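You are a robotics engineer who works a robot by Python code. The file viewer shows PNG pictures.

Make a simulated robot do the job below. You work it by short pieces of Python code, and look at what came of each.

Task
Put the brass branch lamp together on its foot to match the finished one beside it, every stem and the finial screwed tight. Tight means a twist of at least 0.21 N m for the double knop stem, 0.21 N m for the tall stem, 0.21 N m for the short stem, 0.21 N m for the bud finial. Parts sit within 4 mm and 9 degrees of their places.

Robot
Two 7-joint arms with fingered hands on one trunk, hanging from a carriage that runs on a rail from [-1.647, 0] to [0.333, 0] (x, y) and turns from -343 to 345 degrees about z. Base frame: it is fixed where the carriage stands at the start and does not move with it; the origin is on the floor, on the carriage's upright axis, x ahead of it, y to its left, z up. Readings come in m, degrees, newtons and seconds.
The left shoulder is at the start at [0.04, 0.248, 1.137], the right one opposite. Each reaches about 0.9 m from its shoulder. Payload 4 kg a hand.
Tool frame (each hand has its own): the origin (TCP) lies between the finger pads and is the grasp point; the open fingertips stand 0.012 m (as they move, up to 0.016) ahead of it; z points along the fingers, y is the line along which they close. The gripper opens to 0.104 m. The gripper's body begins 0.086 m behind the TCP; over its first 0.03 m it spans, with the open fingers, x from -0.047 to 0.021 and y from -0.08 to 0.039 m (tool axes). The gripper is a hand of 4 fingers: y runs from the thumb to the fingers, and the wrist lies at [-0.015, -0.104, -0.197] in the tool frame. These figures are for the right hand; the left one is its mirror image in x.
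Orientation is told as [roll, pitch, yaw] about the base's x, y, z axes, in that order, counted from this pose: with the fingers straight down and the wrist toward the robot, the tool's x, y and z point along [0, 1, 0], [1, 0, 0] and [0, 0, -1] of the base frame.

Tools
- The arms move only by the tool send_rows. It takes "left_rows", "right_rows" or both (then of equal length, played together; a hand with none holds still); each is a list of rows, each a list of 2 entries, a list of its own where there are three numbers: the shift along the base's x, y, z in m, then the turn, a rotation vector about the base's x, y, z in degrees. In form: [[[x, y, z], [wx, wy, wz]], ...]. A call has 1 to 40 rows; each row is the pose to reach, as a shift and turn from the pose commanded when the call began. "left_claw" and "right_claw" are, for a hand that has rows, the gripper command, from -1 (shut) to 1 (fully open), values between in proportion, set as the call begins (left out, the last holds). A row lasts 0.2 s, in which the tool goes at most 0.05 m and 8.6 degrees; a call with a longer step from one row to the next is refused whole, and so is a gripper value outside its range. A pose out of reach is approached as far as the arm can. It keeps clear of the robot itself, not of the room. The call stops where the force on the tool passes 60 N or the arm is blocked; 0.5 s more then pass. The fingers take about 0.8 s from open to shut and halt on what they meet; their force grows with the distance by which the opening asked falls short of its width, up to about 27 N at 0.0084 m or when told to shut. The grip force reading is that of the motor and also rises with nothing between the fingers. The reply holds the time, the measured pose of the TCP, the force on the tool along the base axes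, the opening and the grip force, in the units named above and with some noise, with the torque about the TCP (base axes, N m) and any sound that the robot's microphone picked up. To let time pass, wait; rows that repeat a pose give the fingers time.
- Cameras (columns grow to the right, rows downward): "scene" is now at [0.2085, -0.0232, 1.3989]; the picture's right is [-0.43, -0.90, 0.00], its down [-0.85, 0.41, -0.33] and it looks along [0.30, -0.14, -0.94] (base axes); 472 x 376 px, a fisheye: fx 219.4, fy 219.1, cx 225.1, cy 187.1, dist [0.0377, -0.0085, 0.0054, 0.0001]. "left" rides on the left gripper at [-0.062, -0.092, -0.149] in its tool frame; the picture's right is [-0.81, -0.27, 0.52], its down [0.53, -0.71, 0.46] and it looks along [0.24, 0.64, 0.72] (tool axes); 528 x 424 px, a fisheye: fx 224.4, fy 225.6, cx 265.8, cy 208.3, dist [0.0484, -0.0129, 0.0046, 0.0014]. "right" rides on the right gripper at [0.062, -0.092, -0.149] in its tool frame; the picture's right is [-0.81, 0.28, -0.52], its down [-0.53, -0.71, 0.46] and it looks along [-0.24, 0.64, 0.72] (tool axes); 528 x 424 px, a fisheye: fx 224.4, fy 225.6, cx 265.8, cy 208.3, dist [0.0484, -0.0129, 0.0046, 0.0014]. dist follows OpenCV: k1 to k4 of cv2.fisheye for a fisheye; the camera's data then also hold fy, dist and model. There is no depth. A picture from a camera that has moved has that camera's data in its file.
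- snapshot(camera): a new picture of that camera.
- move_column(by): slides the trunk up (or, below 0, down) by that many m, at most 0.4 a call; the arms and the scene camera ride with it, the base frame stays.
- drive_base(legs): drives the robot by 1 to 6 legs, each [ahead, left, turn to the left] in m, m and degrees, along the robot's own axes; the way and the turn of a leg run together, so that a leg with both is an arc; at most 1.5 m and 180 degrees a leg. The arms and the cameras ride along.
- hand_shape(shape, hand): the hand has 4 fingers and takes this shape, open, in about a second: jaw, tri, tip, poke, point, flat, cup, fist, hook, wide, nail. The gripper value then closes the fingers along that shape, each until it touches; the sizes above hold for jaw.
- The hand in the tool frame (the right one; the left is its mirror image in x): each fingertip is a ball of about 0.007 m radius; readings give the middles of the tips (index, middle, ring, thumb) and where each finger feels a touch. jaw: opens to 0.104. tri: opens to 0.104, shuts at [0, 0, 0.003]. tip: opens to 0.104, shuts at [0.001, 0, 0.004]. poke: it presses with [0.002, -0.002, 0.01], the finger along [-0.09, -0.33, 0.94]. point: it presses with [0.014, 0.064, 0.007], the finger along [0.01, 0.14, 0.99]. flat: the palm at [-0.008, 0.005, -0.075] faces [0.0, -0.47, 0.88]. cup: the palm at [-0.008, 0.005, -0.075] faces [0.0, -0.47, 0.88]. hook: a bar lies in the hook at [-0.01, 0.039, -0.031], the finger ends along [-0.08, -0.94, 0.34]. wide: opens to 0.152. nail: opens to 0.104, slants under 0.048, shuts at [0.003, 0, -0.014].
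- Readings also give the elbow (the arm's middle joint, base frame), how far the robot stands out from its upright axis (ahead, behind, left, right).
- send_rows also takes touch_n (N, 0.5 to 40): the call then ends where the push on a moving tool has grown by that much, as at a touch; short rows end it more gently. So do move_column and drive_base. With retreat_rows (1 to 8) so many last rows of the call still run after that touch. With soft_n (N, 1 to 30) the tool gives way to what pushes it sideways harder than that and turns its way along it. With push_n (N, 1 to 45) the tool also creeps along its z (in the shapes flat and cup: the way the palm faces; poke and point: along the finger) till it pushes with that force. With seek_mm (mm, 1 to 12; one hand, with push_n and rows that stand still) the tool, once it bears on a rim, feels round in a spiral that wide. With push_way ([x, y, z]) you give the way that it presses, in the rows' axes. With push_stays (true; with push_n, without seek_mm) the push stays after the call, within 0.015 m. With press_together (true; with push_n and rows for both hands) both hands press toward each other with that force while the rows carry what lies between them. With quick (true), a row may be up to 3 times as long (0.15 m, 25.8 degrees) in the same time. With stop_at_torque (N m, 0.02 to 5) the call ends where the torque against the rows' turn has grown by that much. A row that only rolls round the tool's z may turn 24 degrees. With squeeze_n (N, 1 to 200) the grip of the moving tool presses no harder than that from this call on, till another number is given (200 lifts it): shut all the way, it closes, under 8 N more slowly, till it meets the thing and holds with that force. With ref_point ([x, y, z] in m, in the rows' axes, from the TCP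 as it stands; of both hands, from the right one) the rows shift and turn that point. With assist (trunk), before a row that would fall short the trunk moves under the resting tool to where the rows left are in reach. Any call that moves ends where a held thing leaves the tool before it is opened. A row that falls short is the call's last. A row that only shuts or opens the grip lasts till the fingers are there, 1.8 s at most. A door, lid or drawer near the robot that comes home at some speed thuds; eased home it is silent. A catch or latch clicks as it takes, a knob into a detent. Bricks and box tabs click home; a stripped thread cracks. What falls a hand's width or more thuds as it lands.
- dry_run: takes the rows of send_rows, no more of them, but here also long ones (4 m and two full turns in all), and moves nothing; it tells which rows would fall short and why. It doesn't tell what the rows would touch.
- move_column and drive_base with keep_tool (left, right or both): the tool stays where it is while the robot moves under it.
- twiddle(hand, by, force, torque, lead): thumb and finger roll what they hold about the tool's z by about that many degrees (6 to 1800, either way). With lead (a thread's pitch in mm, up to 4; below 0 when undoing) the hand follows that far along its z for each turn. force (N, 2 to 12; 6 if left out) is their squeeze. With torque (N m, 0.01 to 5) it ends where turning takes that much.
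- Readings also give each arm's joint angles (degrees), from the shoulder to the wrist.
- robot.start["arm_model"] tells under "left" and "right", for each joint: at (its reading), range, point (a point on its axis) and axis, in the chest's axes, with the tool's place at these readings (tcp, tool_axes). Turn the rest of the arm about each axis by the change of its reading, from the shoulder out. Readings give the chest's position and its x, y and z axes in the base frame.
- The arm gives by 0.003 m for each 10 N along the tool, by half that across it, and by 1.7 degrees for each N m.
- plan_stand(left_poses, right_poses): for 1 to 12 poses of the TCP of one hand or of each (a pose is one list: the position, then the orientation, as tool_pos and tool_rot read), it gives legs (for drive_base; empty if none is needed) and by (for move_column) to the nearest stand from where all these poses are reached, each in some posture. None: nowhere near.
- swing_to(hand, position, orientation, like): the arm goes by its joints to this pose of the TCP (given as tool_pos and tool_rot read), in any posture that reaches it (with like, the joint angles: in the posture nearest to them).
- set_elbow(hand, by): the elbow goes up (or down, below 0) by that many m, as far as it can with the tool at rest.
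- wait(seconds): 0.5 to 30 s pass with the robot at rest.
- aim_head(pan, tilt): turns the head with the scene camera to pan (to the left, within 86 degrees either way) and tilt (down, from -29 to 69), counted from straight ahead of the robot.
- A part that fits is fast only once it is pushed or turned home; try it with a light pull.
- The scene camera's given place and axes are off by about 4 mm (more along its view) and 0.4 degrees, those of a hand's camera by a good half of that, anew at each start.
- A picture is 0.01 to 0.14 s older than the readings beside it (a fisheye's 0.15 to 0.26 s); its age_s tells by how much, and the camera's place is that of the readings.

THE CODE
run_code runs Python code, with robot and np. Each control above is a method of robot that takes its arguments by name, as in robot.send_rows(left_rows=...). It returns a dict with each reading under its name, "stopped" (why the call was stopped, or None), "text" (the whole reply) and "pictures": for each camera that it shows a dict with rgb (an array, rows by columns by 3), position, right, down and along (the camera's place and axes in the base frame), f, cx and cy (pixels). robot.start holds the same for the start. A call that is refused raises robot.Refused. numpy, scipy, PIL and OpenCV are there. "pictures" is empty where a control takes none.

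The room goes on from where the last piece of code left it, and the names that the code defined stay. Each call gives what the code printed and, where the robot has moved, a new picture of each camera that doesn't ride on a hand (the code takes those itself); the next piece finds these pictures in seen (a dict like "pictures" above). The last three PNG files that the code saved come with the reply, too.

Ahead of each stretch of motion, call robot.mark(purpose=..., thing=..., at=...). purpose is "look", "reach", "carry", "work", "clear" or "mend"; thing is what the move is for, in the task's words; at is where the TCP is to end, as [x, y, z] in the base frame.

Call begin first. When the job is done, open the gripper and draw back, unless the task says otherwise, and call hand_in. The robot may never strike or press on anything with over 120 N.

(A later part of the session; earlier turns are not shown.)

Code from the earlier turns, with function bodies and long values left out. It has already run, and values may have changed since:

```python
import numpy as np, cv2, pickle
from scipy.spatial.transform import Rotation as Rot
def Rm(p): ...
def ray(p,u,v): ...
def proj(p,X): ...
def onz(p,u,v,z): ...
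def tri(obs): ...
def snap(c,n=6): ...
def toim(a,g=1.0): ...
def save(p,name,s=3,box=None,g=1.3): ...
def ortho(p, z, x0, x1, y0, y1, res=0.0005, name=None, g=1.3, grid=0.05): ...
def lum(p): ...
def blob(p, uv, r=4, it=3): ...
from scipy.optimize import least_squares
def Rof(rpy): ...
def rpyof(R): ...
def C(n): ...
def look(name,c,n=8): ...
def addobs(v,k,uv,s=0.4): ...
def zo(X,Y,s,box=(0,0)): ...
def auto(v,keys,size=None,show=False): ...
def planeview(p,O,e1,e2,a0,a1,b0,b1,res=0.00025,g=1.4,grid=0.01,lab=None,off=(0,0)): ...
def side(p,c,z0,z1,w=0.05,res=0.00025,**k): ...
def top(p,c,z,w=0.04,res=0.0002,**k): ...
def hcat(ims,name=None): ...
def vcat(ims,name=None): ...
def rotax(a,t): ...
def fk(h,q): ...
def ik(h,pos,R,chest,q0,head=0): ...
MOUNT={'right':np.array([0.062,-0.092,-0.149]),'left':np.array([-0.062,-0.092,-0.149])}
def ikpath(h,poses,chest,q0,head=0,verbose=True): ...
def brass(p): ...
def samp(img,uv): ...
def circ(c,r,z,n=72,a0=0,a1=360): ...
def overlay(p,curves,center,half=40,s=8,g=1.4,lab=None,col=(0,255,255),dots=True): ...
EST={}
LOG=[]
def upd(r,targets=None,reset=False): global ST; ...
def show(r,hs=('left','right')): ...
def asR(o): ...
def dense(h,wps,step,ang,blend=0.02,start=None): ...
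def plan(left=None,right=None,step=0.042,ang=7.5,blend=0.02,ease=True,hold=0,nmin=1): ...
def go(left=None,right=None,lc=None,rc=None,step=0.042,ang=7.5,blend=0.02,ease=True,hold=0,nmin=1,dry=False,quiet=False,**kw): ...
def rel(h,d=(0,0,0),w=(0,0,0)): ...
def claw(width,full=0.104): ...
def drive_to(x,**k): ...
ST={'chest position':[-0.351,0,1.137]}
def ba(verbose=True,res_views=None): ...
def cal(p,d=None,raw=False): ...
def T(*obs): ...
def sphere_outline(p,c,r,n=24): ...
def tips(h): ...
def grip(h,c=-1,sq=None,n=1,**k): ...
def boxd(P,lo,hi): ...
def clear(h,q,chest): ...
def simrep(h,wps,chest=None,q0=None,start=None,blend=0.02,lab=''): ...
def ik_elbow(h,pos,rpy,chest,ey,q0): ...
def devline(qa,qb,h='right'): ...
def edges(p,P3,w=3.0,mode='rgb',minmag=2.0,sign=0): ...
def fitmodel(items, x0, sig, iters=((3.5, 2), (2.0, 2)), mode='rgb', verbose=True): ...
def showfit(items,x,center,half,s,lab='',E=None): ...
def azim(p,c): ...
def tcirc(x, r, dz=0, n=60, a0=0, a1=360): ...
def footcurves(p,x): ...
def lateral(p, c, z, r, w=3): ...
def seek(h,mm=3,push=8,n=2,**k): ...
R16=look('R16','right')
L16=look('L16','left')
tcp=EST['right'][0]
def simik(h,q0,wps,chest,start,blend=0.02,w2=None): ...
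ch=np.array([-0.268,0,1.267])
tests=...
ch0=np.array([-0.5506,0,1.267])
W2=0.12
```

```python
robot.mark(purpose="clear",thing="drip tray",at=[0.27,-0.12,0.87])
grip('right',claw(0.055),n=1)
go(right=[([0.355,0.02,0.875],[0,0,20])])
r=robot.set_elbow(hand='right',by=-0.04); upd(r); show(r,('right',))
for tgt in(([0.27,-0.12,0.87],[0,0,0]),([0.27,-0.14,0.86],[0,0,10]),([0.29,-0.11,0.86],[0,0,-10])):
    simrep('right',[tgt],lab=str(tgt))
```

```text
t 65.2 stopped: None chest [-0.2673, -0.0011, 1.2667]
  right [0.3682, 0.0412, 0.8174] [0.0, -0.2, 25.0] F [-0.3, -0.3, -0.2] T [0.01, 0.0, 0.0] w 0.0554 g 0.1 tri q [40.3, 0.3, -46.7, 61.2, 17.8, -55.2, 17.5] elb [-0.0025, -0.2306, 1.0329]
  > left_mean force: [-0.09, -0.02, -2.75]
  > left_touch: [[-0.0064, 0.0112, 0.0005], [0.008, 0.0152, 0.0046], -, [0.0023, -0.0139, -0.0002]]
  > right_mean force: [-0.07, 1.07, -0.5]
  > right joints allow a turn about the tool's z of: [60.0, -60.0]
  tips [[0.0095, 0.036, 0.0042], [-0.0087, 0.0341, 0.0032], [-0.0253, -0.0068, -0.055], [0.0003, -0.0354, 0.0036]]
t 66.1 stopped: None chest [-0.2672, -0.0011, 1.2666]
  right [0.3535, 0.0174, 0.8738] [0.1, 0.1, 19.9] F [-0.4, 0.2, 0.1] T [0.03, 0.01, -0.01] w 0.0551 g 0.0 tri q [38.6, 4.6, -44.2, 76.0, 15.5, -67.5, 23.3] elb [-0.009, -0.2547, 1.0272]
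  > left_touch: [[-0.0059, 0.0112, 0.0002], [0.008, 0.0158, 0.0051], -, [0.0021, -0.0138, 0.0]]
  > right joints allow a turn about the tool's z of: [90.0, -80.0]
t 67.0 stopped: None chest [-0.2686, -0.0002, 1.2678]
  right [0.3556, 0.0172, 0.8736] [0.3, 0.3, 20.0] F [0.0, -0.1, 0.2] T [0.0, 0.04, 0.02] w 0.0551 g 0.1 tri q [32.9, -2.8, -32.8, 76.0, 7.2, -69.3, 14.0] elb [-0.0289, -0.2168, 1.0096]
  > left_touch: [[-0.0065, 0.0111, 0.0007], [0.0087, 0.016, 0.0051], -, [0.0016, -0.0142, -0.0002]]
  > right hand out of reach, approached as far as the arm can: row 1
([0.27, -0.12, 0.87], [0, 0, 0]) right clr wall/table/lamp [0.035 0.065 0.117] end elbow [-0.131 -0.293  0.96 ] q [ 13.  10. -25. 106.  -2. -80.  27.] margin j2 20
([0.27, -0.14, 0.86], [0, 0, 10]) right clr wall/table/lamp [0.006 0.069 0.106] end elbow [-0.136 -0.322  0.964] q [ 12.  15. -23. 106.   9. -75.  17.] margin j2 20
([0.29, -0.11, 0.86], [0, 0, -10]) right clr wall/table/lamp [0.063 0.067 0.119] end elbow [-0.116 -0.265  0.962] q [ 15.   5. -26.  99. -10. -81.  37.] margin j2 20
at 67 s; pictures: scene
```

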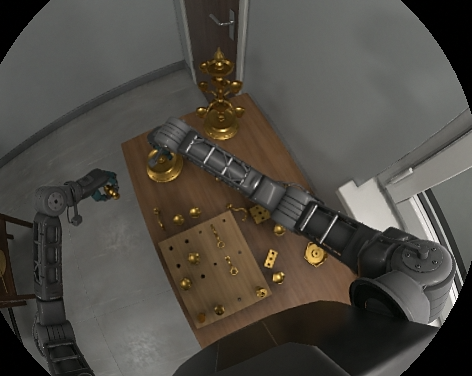

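```python
robot.mark(purpose="carry",thing="double knop stem",at=[0.37,0.04,0.875])
WL=[([0.36,0.13,0.905],[0,0,-55]),([0.3700,0.0405,0.890],[0,0,-55])]; WR=[([0.28,-0.10,0.87],[0,0,3]),([0.265,-0.122,0.86],[0,0,0])]
go(left=WL,right=WR,blend=0.03)
R17=look('R17','right'); L17=look('L17','left')
save(R17,'a.png',2.5)
hcat([side(p,(0.3705,0.040),0.78,0.91,0.04,0.00013,grid=0.005) for p in(R17,L17)],'b.png')
print(azim(R17,[.37,.04]),azim(L17,[.37,.04]))
```

```text
t 69.4 stopped: stopped in row 7 (right hand): the arm was blocked (forearm on something outside); the commanded pose is now the measured one chest [-0.2684, -0.0006, 1.2682]
  left [0.3607, 0.1042, 0.9002] [0.0, 0.3, -55.1] F [0.8, 0.0, -1.9] T [0.0, 0.0, 0.0] w 0.0208 g 19.9 tri q [42.8, 22.6, -39.6, 76.7, 57.5, -67.2, -27.2] elb [0.0017, 0.3565, 1.0579]
  right [0.2947, -0.0779, 0.8724] [0.2, -0.4, 5.7] F [-0.2, -0.4, 0.7] T [0.0, -0.01, 0.02] w 0.0551 g 0.0 tri q [22.7, 14.3, -36.3, 99.4, 5.5, -76.9, 33.0] elb [-0.0816, -0.3088, 0.98]
  > left_touch: [[-0.0059, 0.0112, 0.0012], [0.0076, 0.0167, 0.0055], -, [0.0006, -0.0138, 0.0003]]
  > left joints allow a turn about the tool's z of: [60.0, -160.0]
  > right joints allow a turn about the tool's z of: [90.0, -170.0]
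  > the right forearm leant on something, up to 40 N
  > hardest press of base, trunk or arm so far: 38 N
  > stops so far: 1
  > stopped in row 7 (right hand): the arm was blocked (forearm on something outside); the commanded pose is now the measured one
-159.7221021919123 137.50287870850684
at 69 s; hardest press of base, trunk or arm so far: 38 N; pictures: scene, a.png, b.png
```

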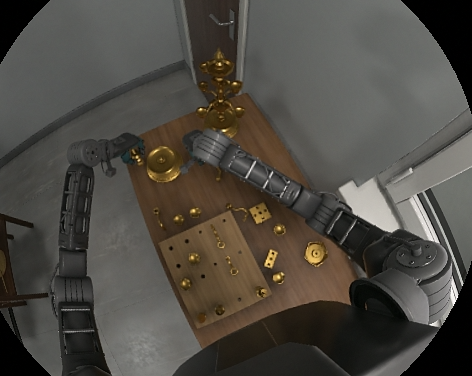

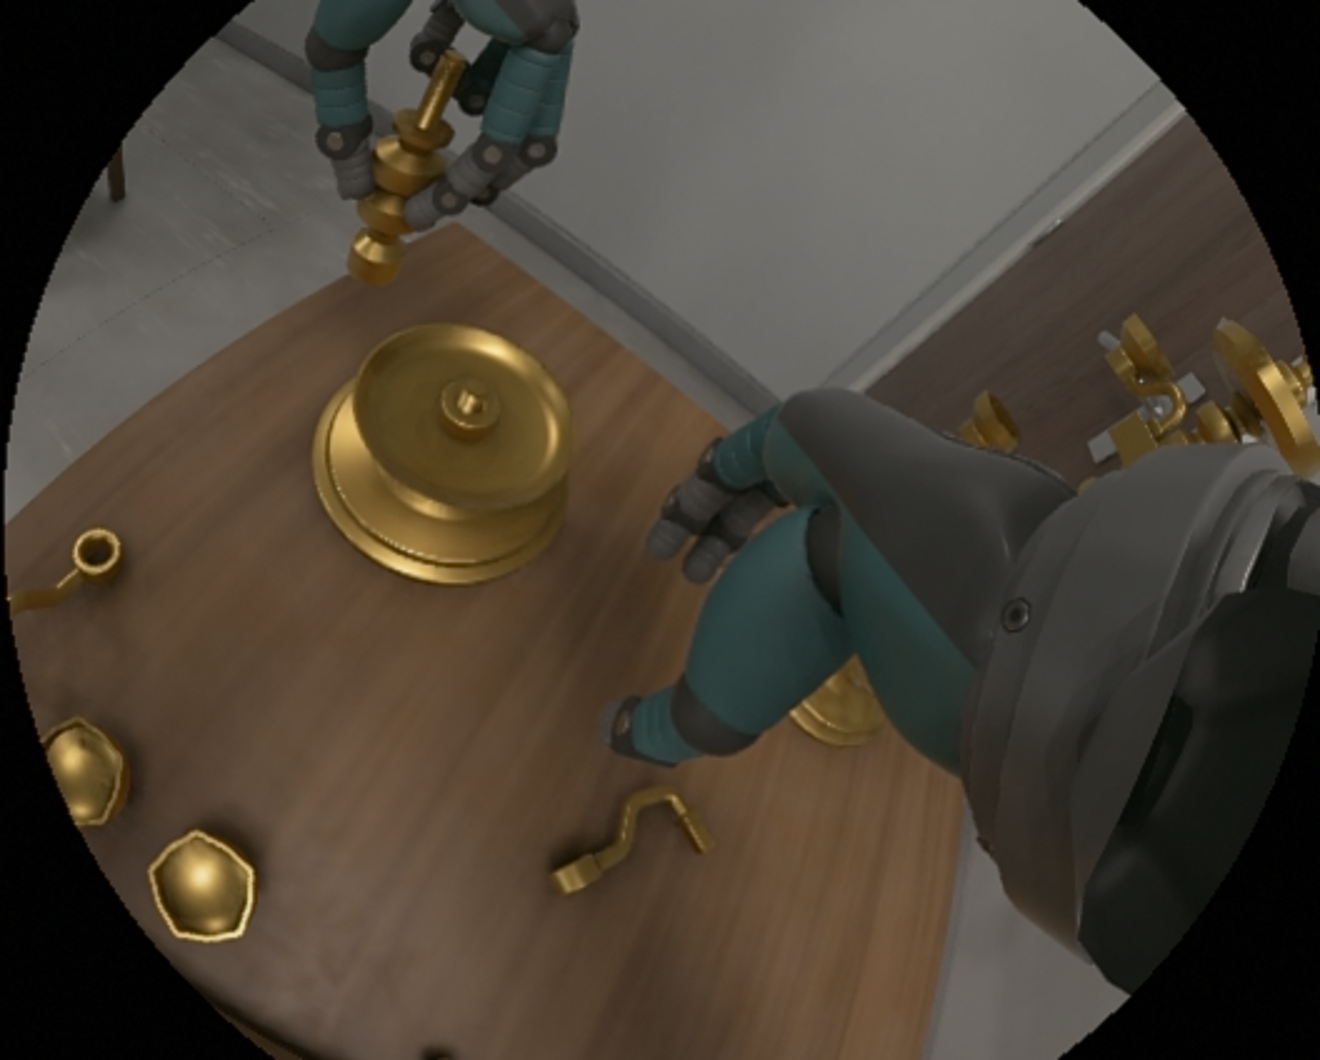

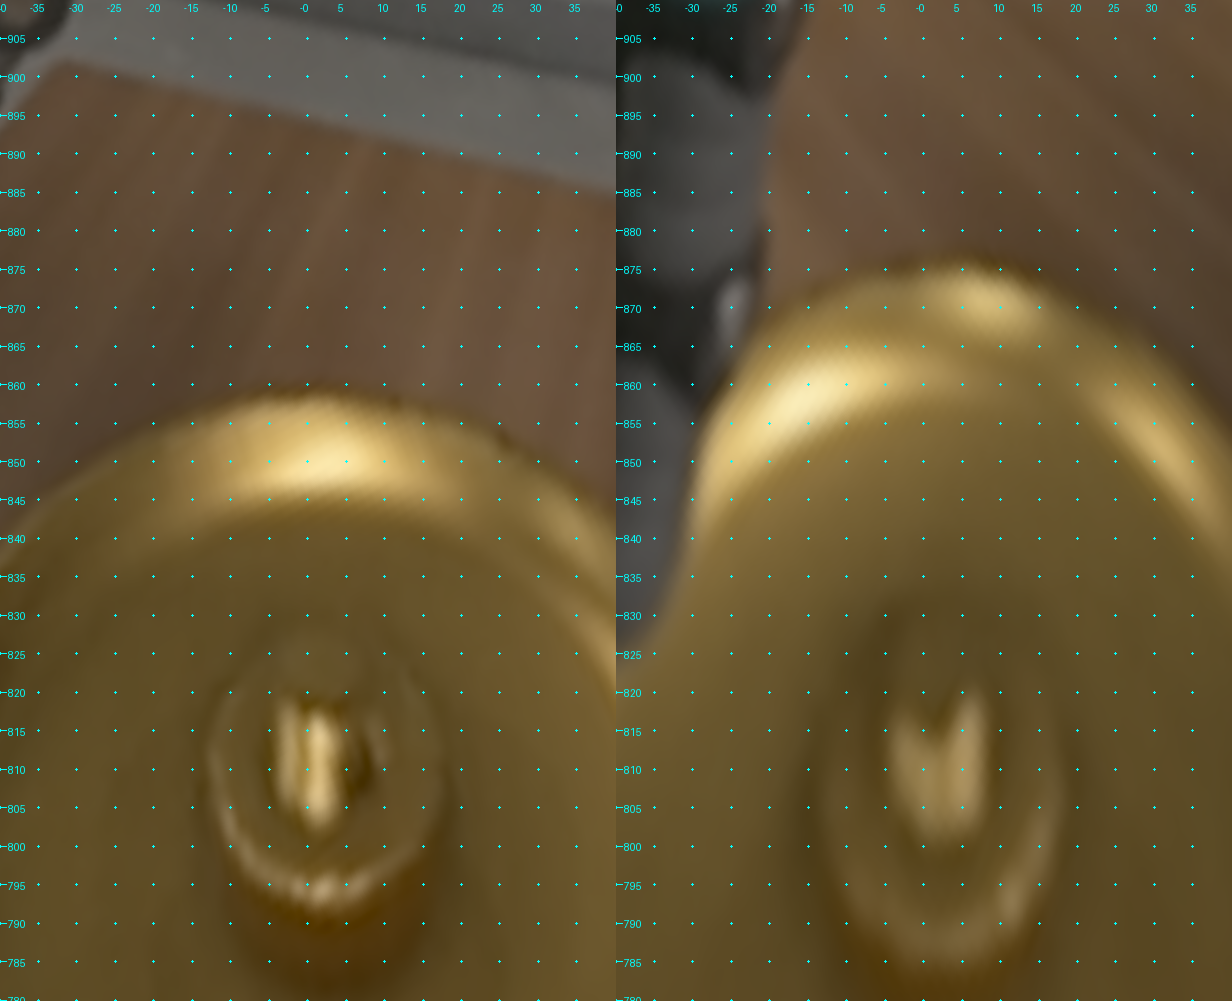

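```python
print(ST['stands out'])
W2=1
q=simrep('right',[rel('right',[0,0,-0.10])],lab='raise'); print(clear('right',q,np.array(ST['chest position'])+[0,0,.1]))
robot.mark(purpose="mend",thing="right elbow clear of the window sill",at=[0.295,-0.078,0.872])
r=robot.move_column(by=0.10,keep_tool='both'); upd(r,reset=True); show(r); print(r['stands out'])
for yaw in(-20,-40,-60,-80):
    go(left=[([0.37,0.04,0.89],[0,0,yaw]),([0.37,0.04,0.86],[0,0,yaw])],dry=True)
```

```text
[0.684, 0.094, 0.436, 0.384]
raise right clr wall/table/lamp [0.017 0.079 0.108] end elbow [-0.1   -0.304  0.974] q [ 19.  13. -39.  86.   2. -62.  35.] margin j2 36
(np.float64(0.06080567704066894), np.float64(0.1787882390883216), np.float64(0.12568395883994174))
t 71.7 stopped: None chest [-0.2659, -0.0008, 1.3687]
  left [0.3606, 0.1032, 0.9004] [0.0, 0.3, -55.1] F [-0.3, -0.4, -3.0] T [-0.02, 0.03, 0.0] w 0.0208 g 19.9 tri q [38.9, 18.6, -41.2, 64.3, 57.7, -56.4, -36.5] elb [-0.0104, 0.3303, 1.1364]
  right [0.293, -0.0771, 0.8715] [0.1, -0.4, 5.7] F [0.5, -1.0, -0.3] T [0.04, 0.03, 0.03] w 0.0551 g 0.0 tri q [19.1, 13.2, -38.8, 86.8, 1.5, -62.1, 35.3] elb [-0.1016, -0.3042, 1.0723]
  > left_touch: [[-0.0065, 0.0105, 0.0017], [0.0088, 0.0161, 0.0049], -, [0.001, -0.0138, 0.0003]]
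  > hardest press of base, trunk or arm so far: 38 N
  > stops so far: 1
[0.683, 0.094, 0.414, 0.381]
7 rows: every row is in reach
left fingertips at the last pose, as now bent (base frame): [[0.379, 0.03, 0.857], [0.391, 0.045, 0.858], [0.376, 0.066, 0.925], [0.356, 0.047, 0.858]]
4 rows: every row is in reach
left fingertips at the last pose, as now bent (base frame): [[0.375, 0.028, 0.857], [0.391, 0.038, 0.858], [0.384, 0.063, 0.925], [0.359, 0.052, 0.858]]
4 rows: every row is in reach
left fingertips at the last pose, as now bent (base frame): [[0.37, 0.027, 0.857], [0.388, 0.031, 0.858], [0.39, 0.057, 0.925], [0.363, 0.055, 0.858]]
6 rows: every row is in reach
left fingertips at the last pose, as now bent (base frame): [[0.365, 0.028, 0.857], [0.384, 0.025, 0.858], [0.395, 0.05, 0.925], [0.368, 0.057, 0.858]]
at 72 s; hardest press of base, trunk or arm so far: 38 N; pictures: scene
```

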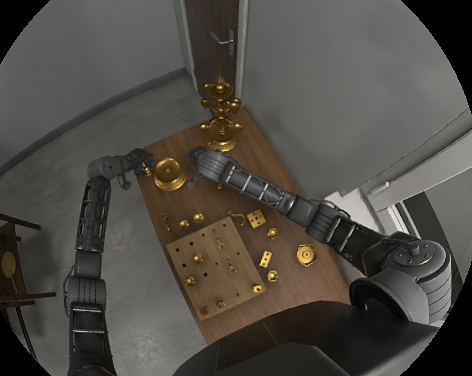

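```python
def clear(h,q,chest):
    p,R,pts,ax=fk(h,q); pts=pts+chest; p=p+chest
    t=np.linspace(0,1,9)[:,None]
    P=np.vstack([pts[1]+(pts[3]-pts[1])*t,pts[3]+(pts[5]-pts[3])*t]); r=np.array([.06]*7+[.07,.08,.08,.08,.07]+[.055]*5+[.06])
    wall=np.minimum.reduce([boxd(P,[-0.07,-2,0],[2,-0.453,3]),boxd(P,[-3,-2,0],[2,-0.453,0.98]),boxd(P,[-3,-2,0.94],[-0.02,-0.390,0.985]),boxd(P,[-3,-2,0],[2,-0.55,3])])-r
    tab=boxd(P,[-1,-0.44,0],[0.56,0.19,0.83])-r; st=boxd(P,[-0.215,-0.09,0],[-0.175,0.15,0.905])-r
    dl=np.hypot(P[:,0]-0.438,P[:,1]+0.241)
    fl=np.minimum(np.hypot(np.maximum(dl-0.115,0),np.maximum(P[:,2]-0.94,0)),np.minimum(np.hypot(np.maximum(dl-0.095,0),np.maximum(P[:,2]-1.08,0)),np.hypot(np.maximum(dl-0.02,0),np.maximum(P[:,2]-1.15,0))))-r
    return wall.min(),min(tab.min(),st.min()),fl.min()
robot.mark(purpose="carry",thing="double knop stem",at=[0.37,0.039,0.875])
go(left=[([0.3696,0.0385,0.886],[0,0,-40])],step=0.03)
R18=look('R18','right'); L18=look('L18','left')
AX=np.array([0.3696,0.0385])
hcat([side(p,AX,0.78,0.92,0.04,0.00013,grid=0.005) for p in(R18,L18)],'b.png')
print(azim(R18,AX),azim(L18,AX))
```

```text
t 72.8 stopped: None chest [-0.2659, -0.0009, 1.3687]
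  left [0.3697, 0.0403, 0.8867] [-0.3, 0.0, -39.9] F [0.8, -0.7, -3.1] T [-0.01, 0.03, -0.03] w 0.0208 g 19.9 tri q [38.4, 10.5, -43.4, 61.9, 39.2, -50.6, -11.6] elb [-0.0095, 0.2872, 1.1281]
  > left_touch: [[-0.0057, 0.011, 0.0009], [0.0081, 0.0156, 0.0042], -, [0.0004, -0.0134, 0.0007]]
  > left joints allow a turn about the tool's z of: [40.0, -100.0]
  > hardest press of base, trunk or arm so far: 38 N
  > stops so far: 1
-160.1158862320148 172.61517368023084
at 73 s; hardest press of base, trunk or arm so far: 38 N; pictures: scene, b.png
```

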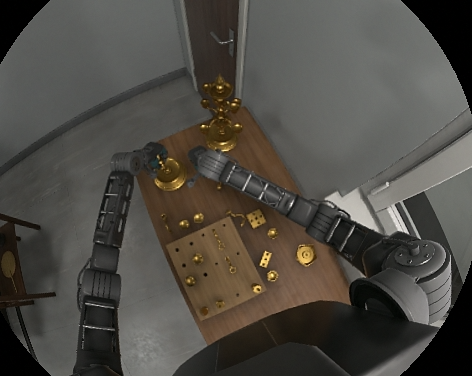

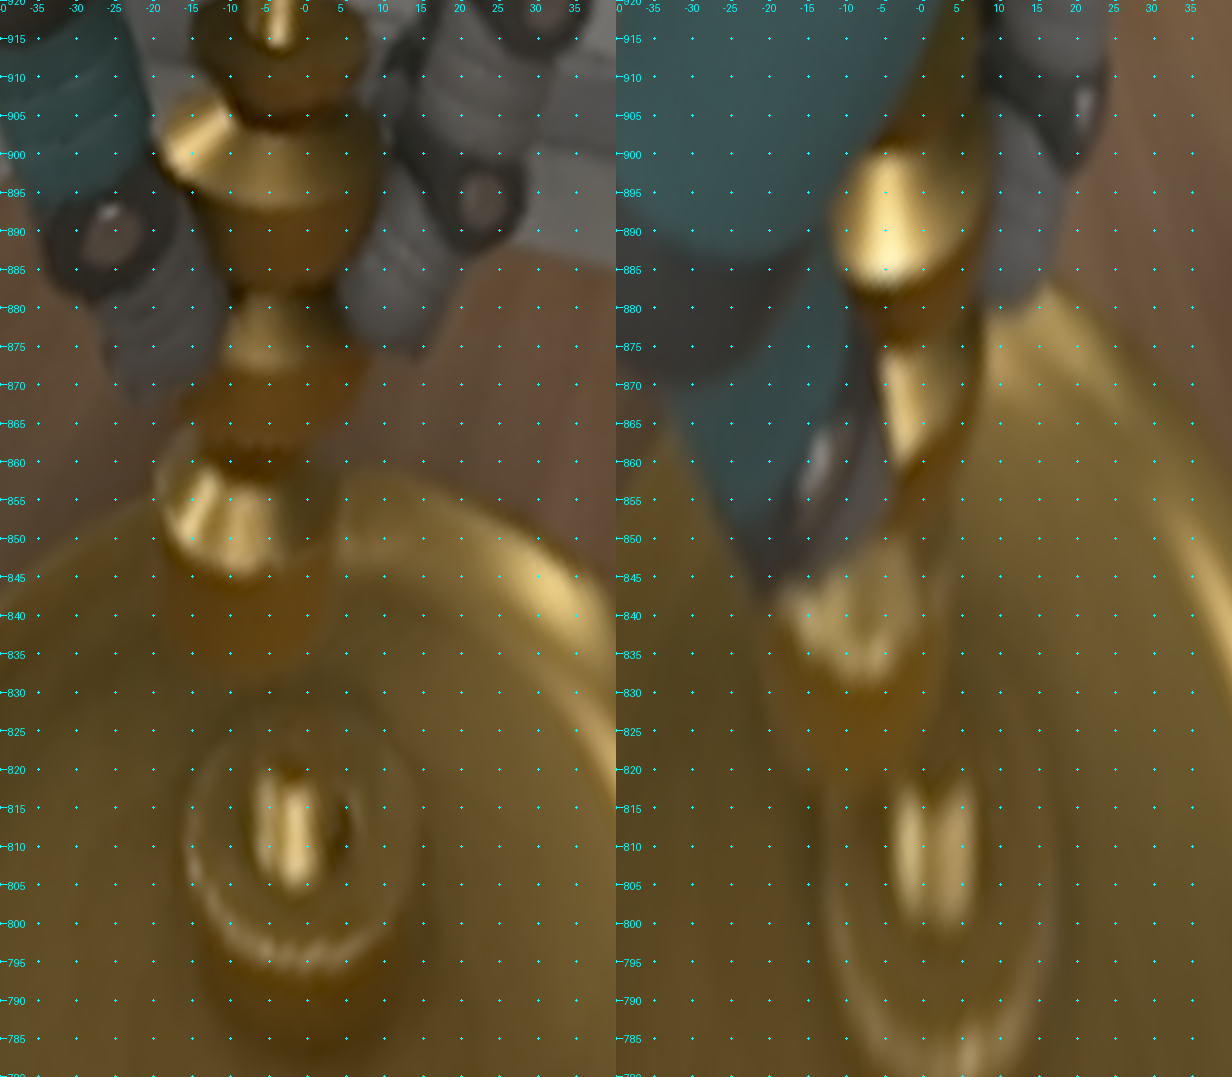

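```python
hcat([side(C('R17'),(0.3607,0.1075),0.835,0.965,0.03,0.00012,grid=0.005),side(C('R10'),(0.4385,-0.2402),0.79,0.92,0.03,0.00012,grid=0.005),side(C('R10'),(0.4385,-0.2402),0.89,1.02,0.03,0.00012,grid=0.005)],'a.png')
hcat([side(C('R8'),(0.4385,-0.2402),1.0,1.16,0.06,0.00015,grid=0.005),side(C('R0'),(0.4385,-0.2402),0.96,1.12,0.06,0.00015,grid=0.005)],'b.png')
```

```text
at 73 s; hardest press of base, trunk or arm so far: 38 N; pictures: a.png, b.png
```

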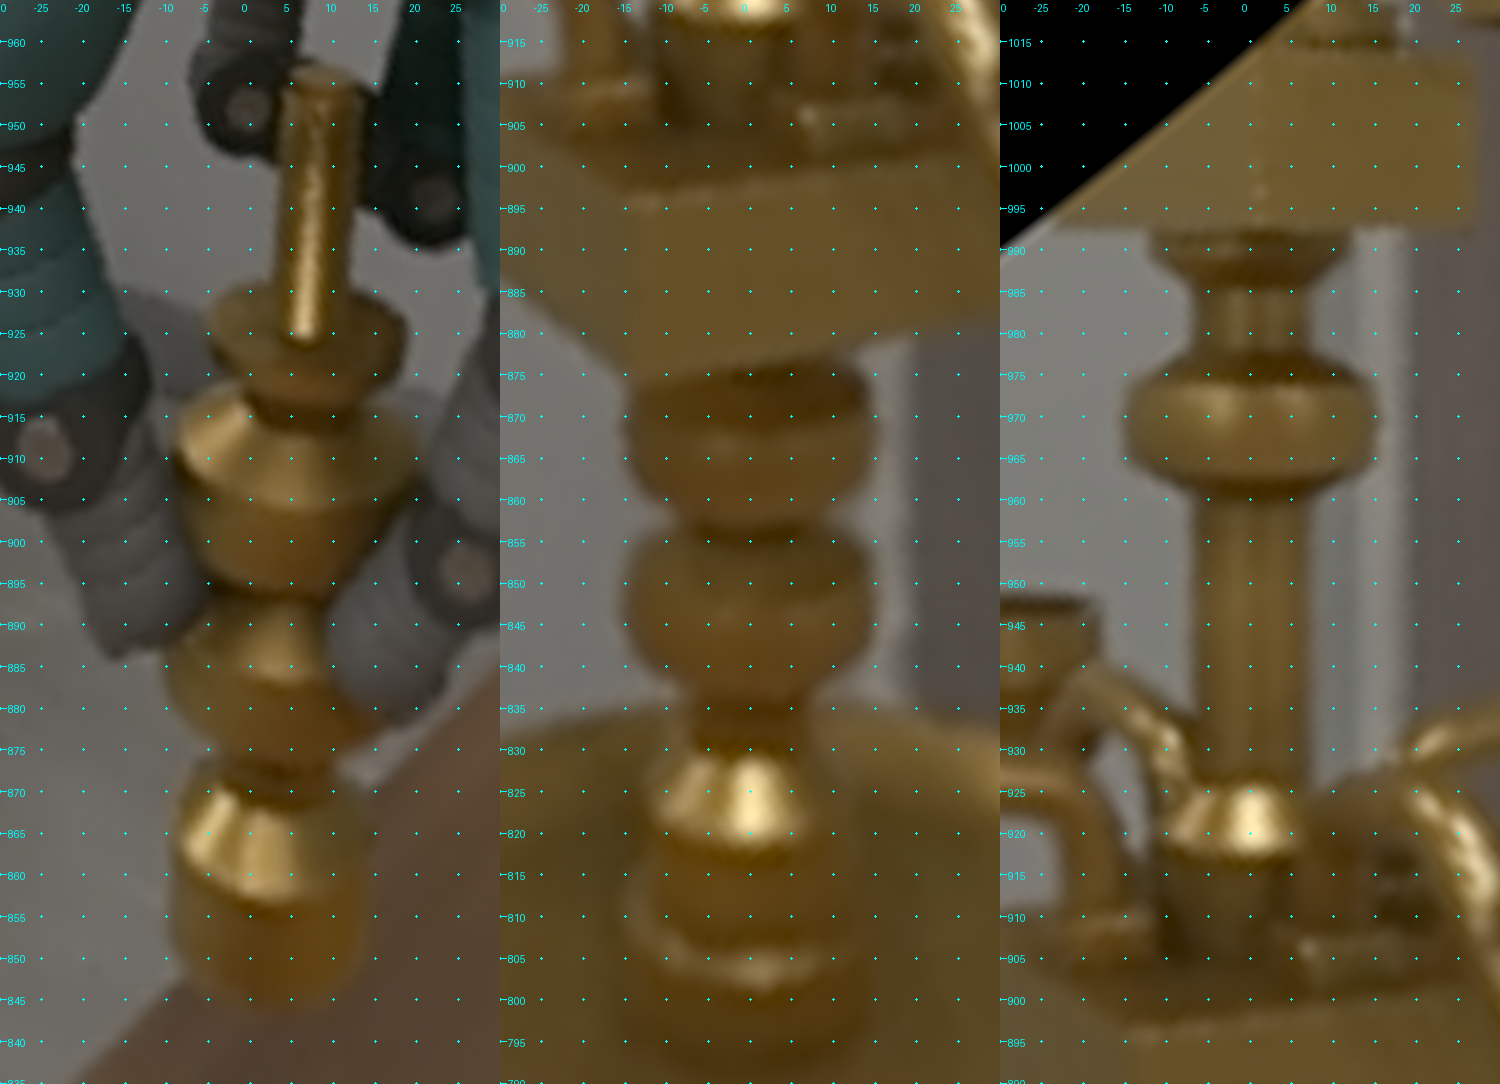

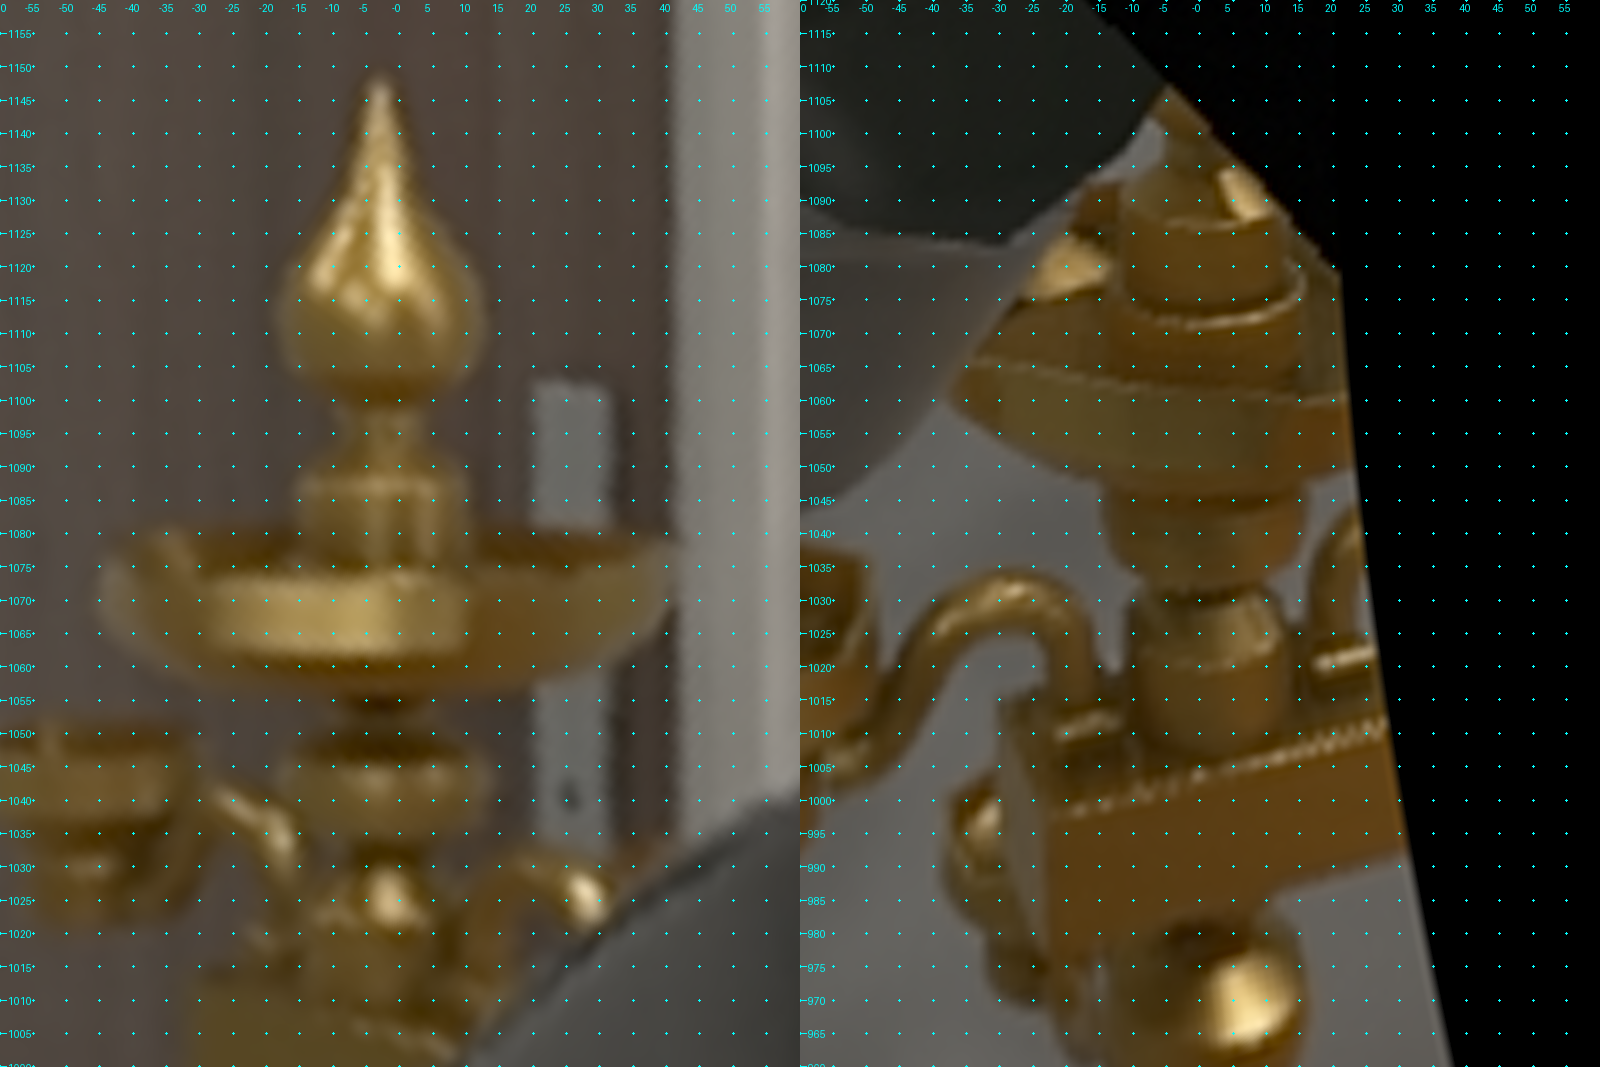

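```python
def poseR(x): return Rot.from_rotvec([x[3],x[4],0]).as_matrix()@Rot.from_rotvec([0,0,x[5] if len(x)>5 else 0]).as_matrix()
class Rev:
    def __init__(s,prof,creases=(),solid=None,sil=None):
        s.pr=np.array(prof,float)/1e3; s.cr=np.array(creases,float).reshape(-1,2)/1e3
        s.so=s.pr if solid is None else np.array(solid,float)/1e3; s.sil=sil
    def inside(s,X,m=0.0004):
        z=X[...,2]; zz=s.so[:,0]+np.arange(len(s.so))*1e-9
        return (z>s.so[0,0]+m)&(z<s.so[-1,0]-m)&(np.hypot(X[...,0],X[...,1])<np.interp(z,zz,s.so[:,1])-m)
    def pts(s,cam):
        P=[];Tn=[]; rho=np.hypot(cam[0],cam[1]); ph=np.arctan2(cam[1],cam[0])
        for z,r in s.cr:
            t=np.linspace(0,2*np.pi,max(10,int(2*np.pi*r/0.002)),endpoint=False)
            P.append(np.stack([r*np.cos(t),r*np.sin(t),z+0*t],1)); Tn.append(np.stack([-np.sin(t),np.cos(t),0*t],1))
        for (z0,r0),(z1,r1) in zip(s.pr[:-1],s.pr[1:]):
            if z1-z0<1e-4: continue
            k=(r1-r0)/(z1-z0); c=(r0+k*(cam[2]-z0))/rho
            if abs(c)>=1: continue
            n=max(1,int((z1-z0)/0.0016)); z=z0+(np.arange(n)+.5)/n*(z1-z0); r=r0+k*(z-z0)
            for sg in(-1,1):
                t=ph+sg*np.arccos(c); P.append(np.stack([r*np.cos(t),r*np.sin(t),z],1)); d=np.array([k*np.cos(t),k*np.sin(t),1]); Tn.append(np.tile(d/np.linalg.norm(d),(n,1)))
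        return np.vstack(P),np.vstack(Tn)
def handmask(p):
    if 'hm' not in p:
        a=cv2.GaussianBlur(p['rgb'].astype(np.float32),(0,0),.7)+4
        p['hm']=(np.log(a[...,0]/a[...,2])<0.22).astype(np.float32); p['br']=np.log(a[...,1]/a[...,2])
    return p['hm']
def vispts(p,objs,k,X):
    m=objs[k]; x=X[k]; R=poseR(x); cam=(p['position']-x[:3])@R
    P,Tn=m.pts(cam); Wp=P@R.T+x[:3]; d=p['position']-Wp; d/=np.linalg.norm(d,axis=1)[:,None]
    S=Wp[:,None]+d[:,None]*np.arange(0.001,0.13,0.001)[None,:,None]; ok=np.ones(len(P),bool)
    for kk,mm in objs.items(): ok&=~mm.inside((S-X[kk][:3])@poseR(X[kk])).any(1)
    return P[ok],Tn[ok]
def findedges(p,Wp,Wt,w,skiphand=True,minmag=1.2):
    uv=proj(p,Wp); t=proj(p,Wp+Wt*.0005)-uv; t/=np.linalg.norm(t,axis=1)[:,None]+1e-9; n=np.stack([t[:,1],-t[:,0]],1)
    s=np.arange(-w-.5,w+.51,.25); G=uv[:,None]+s[None,:,None]*n[:,None]
    pr=np.mean([samp(p['rgb'],G+k*t[:,None]) for k in(-.8,0,.8)],0); pr=np.sqrt(np.maximum(pr,0))*16
    g=np.linalg.norm(pr[:,4:]-pr[:,:-4],axis=2); s2=s[2:-2]
    pk=np.zeros_like(g,bool); pk[:,1:-1]=(g[:,1:-1]>=g[:,2:])&(g[:,1:-1]>g[:,:-2])
    sc=np.minimum(g,12)**.5*np.exp(-.5*(s2/(w*.7))**2)*pk; i=sc.argmax(1); a=np.arange(len(i)); ok=(sc[a,i]>0)&(g[a,i]>minmag); i=np.clip(i,1,len(s2)-2)
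    d=g[a,i-1]-2*g[a,i]+g[a,i+1]; off=s2[i]+.25*np.clip(.5*(g[a,i-1]-g[a,i+1])/np.where(np.abs(d)<1e-6,-1e-6,d),-1,1)
    handmask(p); G2=uv[:,None]+np.array([-2.5,-1,0,1,2.5])[None,:,None]*n[:,None]
    ok&=samp(p['br'],G2).max(1)>0.52
    ok&=(uv[:,0]>4)&(uv[:,0]<p['rgb'].shape[1]-5)&(uv[:,1]>4)&(uv[:,1]<p['rgb'].shape[0]-5)&(samp(lum(p),G2).min(1)>8)
    if skiphand:
        dark=(samp(p['hm'],G2)>.5)&(samp(lum(p),G2)<85); ok&=~dark.any(1)
    return uv+off[:,None]*n,n,ok
def shiftview(p,d):
    q=dict(p); q['position']=p['position']+d[:3]; q['right'],q['down'],q['along']=Rm(p)@Rot.from_rotvec(d[3:]).as_matrix().T; return q
def fit(views,objs,X0,SIG,ws=(4,3,2,1.5,1.5),vs=(.001,.12),use=None,verbose=True,skiphand=True,Xinit=None):
    for p in views: handmask(p)
    ks=list(objs); X0={k:np.array(list(X0[k])+[0]*(6-len(X0[k])),float) for k in ks}
    SG=np.concatenate([np.array(list(SIG[k])+[1e-7]*(6-len(SIG[k])),float)+1e-9 for k in ks]+[np.array([vs[0]]*3+[np.radians(vs[1])]*3)+1e-9]*len(views))
    x0=np.concatenate([X0[k] for k in ks]+[np.zeros(6)]*len(views)); z=np.zeros(len(x0)); n=6*len(ks)
    if Xinit is not None:
        for i,k in enumerate(ks):
            if k in Xinit: z[6*i:6*i+6]=(Xinit[k]-X0[k])/SG[6*i:6*i+6]
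    def un(z):
        x=x0+z*SG; return {k:x[6*i:6*i+6] for i,k in enumerate(ks)},[shiftview(p,x[n+6*j:n+6*j+6]) for j,p in enumerate(views)]
    for w in ws:
        X,Q=un(z); D=[]
        for j,q in enumerate(Q):
            for k in ks:
                if use is not None and (j,k) not in use: continue
                P,Tn=vispts(q,objs,k,X)
                if len(P)<2: continue
                R=poseR(X[k]); e,nn,ok=findedges(q,P@R.T+X[k][:3],Tn@R.T,w,skiphand)
                if ok.any(): D.append((j,k,P[ok],e[ok],nn[ok]))
        def res(z):
            X,Q=un(z); r=[((proj(Q[j],P@poseR(X[k]).T+X[k][:3])-e)*nn).sum(1) for j,k,P,e,nn in D]
            r=np.concatenate(r); c=max(.45,w/4); return np.concatenate([np.sign(r)*np.sqrt(np.log1p((r/c)**2))*c/.8,z])
        s=least_squares(res,z,method='lm',max_nfev=40*len(z)); z=s.x
    X,Q=un(z); cov=np.linalg.inv(s.jac.T@s.jac)*np.outer(SG,SG)
    if verbose:
        for i,k in enumerate(ks): print(' ',k,np.round(X[k][:3],4),'tilt',np.round(np.degrees(X[k][3:]),1),'sd',np.round(np.sqrt(np.diag(cov))[6*i:6*i+3]*1e3,1),np.round(np.degrees(np.sqrt(np.diag(cov))[6*i+3:6*i+6]),1))
        print('  pts',[(j,k,len(P),round(float(np.median(np.abs(((proj(Q[j],P@poseR(X[k]).T+X[k][:3])-e)*nn).sum(1)))),2)) for j,k,P,e,nn in D])
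    return X,Q
def showm(Q,objs,X,center,size=0.075,px=800,name='a.png',g=1.5):
    ims=[]
    for q in Q:
        half=int(size/np.linalg.norm(q['position']-center)*q['f'])
        cv=[vispts(q,objs,k,X)[0]@poseR(X[k]).T+X[k][:3] for k in objs]
        ims.append(overlay(q,[c for c in cv if len(c)],center,half,px/2/half,g=g,lab=q.get('cam')))
    return hcat(ims,name)
DKm=Rev([(0,11.7),(13.3,11.7),(21,7),(25,7),(28,11),(33,14.3),(38,14.8),(44,9),(46.5,7.5),(49,11),(54,14.3),(59.5,14.8),(66,7),(68,7),(71.5,12),(73.5,12),(73.5,4.5),(103.5,4.5)],[(0,11.7),(13.3,11.7),(38,14.8),(59.5,14.8),(73.5,12),(103.5,4.5)])
TRm=Rev([(4,15),(16,15)],[(16,15),(12,57.8)],solid=[(0,40),(4,50),(4,15),(16,15)])
STm=Rev([(0,5),(11,5)],[(11,5)])
tcp=EST['left'][0]
objs={'tray':TRm,'stud':STm,'dk':DKm}
X,Q=fit([R18,L18],objs,{'tray':[0.369,0.0385,0.795],'stud':[0.369,0.0385,0.811],'dk':[0.367,0.046,0.838,np.radians(3.5),np.radians(1)]},{'tray':[.003]*3,'stud':[.003,.003,.002],'dk':[.004]*3+[.08,.08]})
showm(Q,objs,X,np.array([0.369,0.04,0.855]),0.085,900)
```

```text
tray [0.3721 0.0383 0.7933] tilt [-0. -0.  0.] sd [0.7 0.8 0.8] [0. 0. 0.]
  stud [0.3708 0.0377 0.8105] tilt [ 0.  0. -0.] sd [1.  0.8 1.1] [0. 0. 0.]
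  dk [0.3716 0.0477 0.8337] tilt [ 3.3  0.3 -0. ] sd [0.8 0.7 0.8] [0.2 0.3 0. ]
  pts [(0, 'tray', 226, 0.36), (0, 'stud', 27, 0.25), (0, 'dk', 156, 0.4), (1, 'tray', 158, 0.34), (1, 'stud', 17, 0.22), (1, 'dk', 91, 0.41)]
at 73 s; hardest press of base, trunk or arm so far: 38 N; pictures: a.png
```

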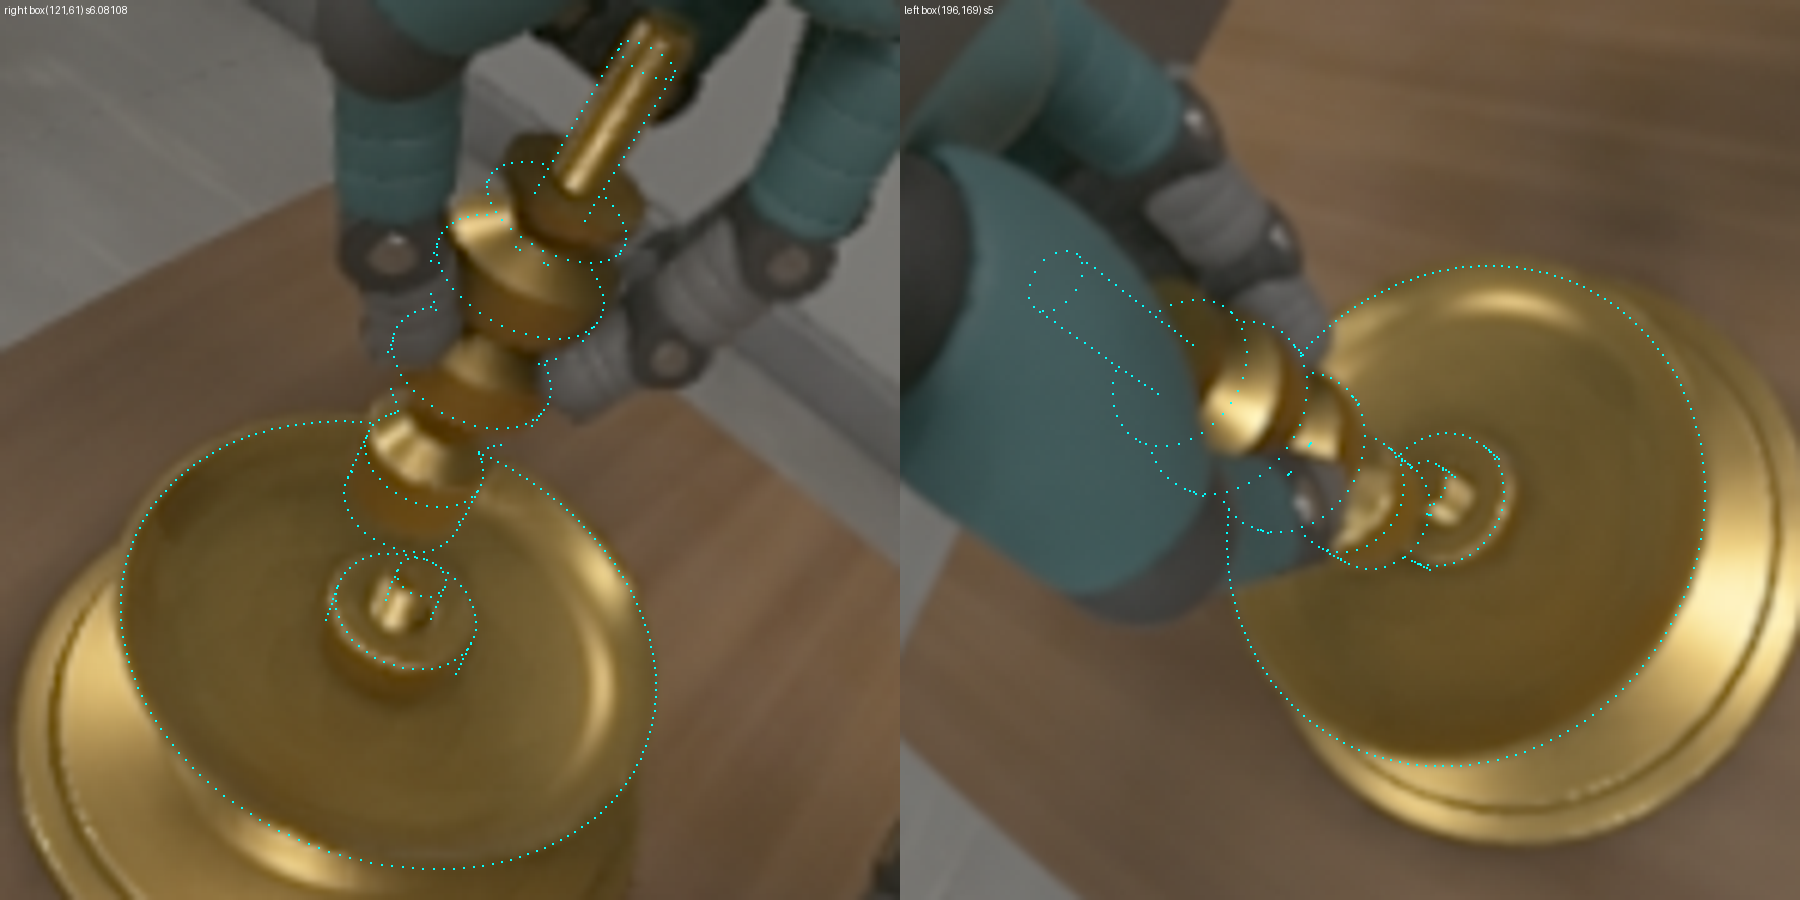

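```python
import itertools
def grads(p):
    if 'gx' not in p:
        a=cv2.GaussianBlur((np.sqrt(np.maximum(p['rgb'],0))*16).astype(np.float32),(0,0),.6)
        p['gx']=cv2.Sobel(a,cv2.CV_32F,1,0,ksize=3)/8; p['gy']=cv2.Sobel(a,cv2.CV_32F,0,1,ksize=3)/8
        handmask(p); p['okm']=(cv2.dilate((p['br']>0.52).astype(np.uint8),np.ones((3,3)))>0)&~(cv2.dilate(((p['hm']>.5)&(lum(p)<85)).astype(np.uint8),np.ones((3,3)))>0)
        p['G']=np.concatenate([p['gx'],p['gy']],2)*p['okm'][...,None]
def bil(img,uv):
    from scipy.ndimage import map_coordinates
    return np.stack([map_coordinates(img[...,c],[uv[...,1],uv[...,0]],order=1,mode='nearest') for c in range(img.shape[2])],-1)
def coarse(views,objs,X,k,rng=(.006,.006,.006),step=.0012,cap=5):
    X={kk:np.array(list(v)+[0]*(6-len(v)),float) for kk,v in X.items()}
    D=np.array(list(itertools.product(*[np.arange(-r,r+1e-9,step) if r>0 else [0] for r in rng]))); sc=np.zeros(len(D)); R=poseR(X[k])
    for p in views:
        grads(p); P,Tn=vispts(p,objs,k,X); Wp=P@R.T+X[k][:3]
        t=proj(p,Wp+Tn@R.T*.0005)-proj(p,Wp); t/=np.linalg.norm(t,axis=1)[:,None]+1e-9
        G=bil(p['G'],proj(p,Wp[None]+D[:,None])); gn=np.linalg.norm(G[...,:3]*t[:,1,None]-G[...,3:]*t[:,0,None],axis=-1); gt=np.linalg.norm(G[...,:3]*t[:,0,None]+G[...,3:]*t[:,1,None],axis=-1)
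        sc+=np.clip(gn-gt,0,cap).sum(1)
    X[k][:3]+=D[sc.argmax()]; return X
TRm=Rev([(4,15),(16,15)],[(16,14.7),(13.5,57.8)],solid=[(0,40),(4,50),(4,15),(16,15)])
objs={'tray':TRm,'stud':STm,'dk':DKm}
SIG={'tray':[.003]*3,'stud':[.001,.001,.001],'dk':[.004]*3+[.08,.08]}
X0={'tray':[0.3705,0.039,0.794],'stud':[0.370,0.039,0.811],'dk':[0.368,0.047,0.840,np.radians(3.5),0]}
X0=coarse([R18,L18],objs,X0,'dk'); X0=coarse([R18,L18],objs,X0,'tray',(.004,)*3,.001); X0['stud'][:3]=X0['tray'][:3]+[0,0,.016]; print(X0)
X,Q=fit([R18,L18],objs,X0,SIG,ws=(2.5,2,1.5,1.5))
showm(Q,objs,X,np.array([0.369,0.04,0.855]),0.085,900)
XA={'tray':X['tray'],'stud':X['stud'],'dk':[0.3605,0.111,0.852,np.radians(3.5),np.radians(-1)]}
V17=[C('R17'),C('L17')]
XA=coarse(V17,objs,XA,'dk'); XB,QB=fit(V17,objs,XA,SIG,ws=(2.5,2,1.5,1.5))
showm(QB,objs,XB,np.array([0.361,0.10,0.885]),0.075,900,'b.png')
```

```text
{'tray': array([0.3735, 0.039 , 0.791 , 0.    , 0.    , 0.    ]), 'stud': array([0.3735, 0.039 , 0.807 , 0.    , 0.    , 0.    ]), 'dk': array([0.3716, 0.0482, 0.8388, 0.0611, 0.    , 0.    ])}
  tray [0.3726 0.0387 0.7916] tilt [-0. -0.  0.] sd [0.6 0.6 0.7] [0. 0. 0.]
  stud [0.3733 0.0387 0.8071] tilt [ 0.  0. -0.] sd [0.7 0.6 0.8] [0. 0. 0.]
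  dk [0.3724 0.0477 0.837 ] tilt [ 3.1  1.2 -0. ] sd [0.7 0.6 0.8] [0.2 0.3 0. ]
  pts [(0, 'tray', 222, 0.31), (0, 'stud', 27, 0.26), (0, 'dk', 138, 0.31), (1, 'tray', 155, 0.33), (1, 'stud', 17, 0.73), (1, 'dk', 85, 0.31)]
  tray [0.3721 0.0391 0.7935] tilt [-0.  0.  0.] sd [0.6 0.6 0.7] [0. 0. 0.]
  stud [0.3728 0.0383 0.8072] tilt [ 0. -0. -0.] sd [0.7 0.6 0.8] [0. 0. 0.]
  dk [0.3649 0.1105 0.8514] tilt [ 4.8 -0.9 -0. ] sd [0.7 0.6 0.7] [0.2 0.3 0. ]
  pts [(0, 'tray', 237, 0.31), (0, 'stud', 25, 0.23), (0, 'dk', 134, 0.39), (1, 'tray', 171, 0.36), (1, 'stud', 26, 0.35), (1, 'dk', 84, 0.36)]
at 73 s; hardest press of base, trunk or arm so far: 38 N; pictures: a.png, b.png
```

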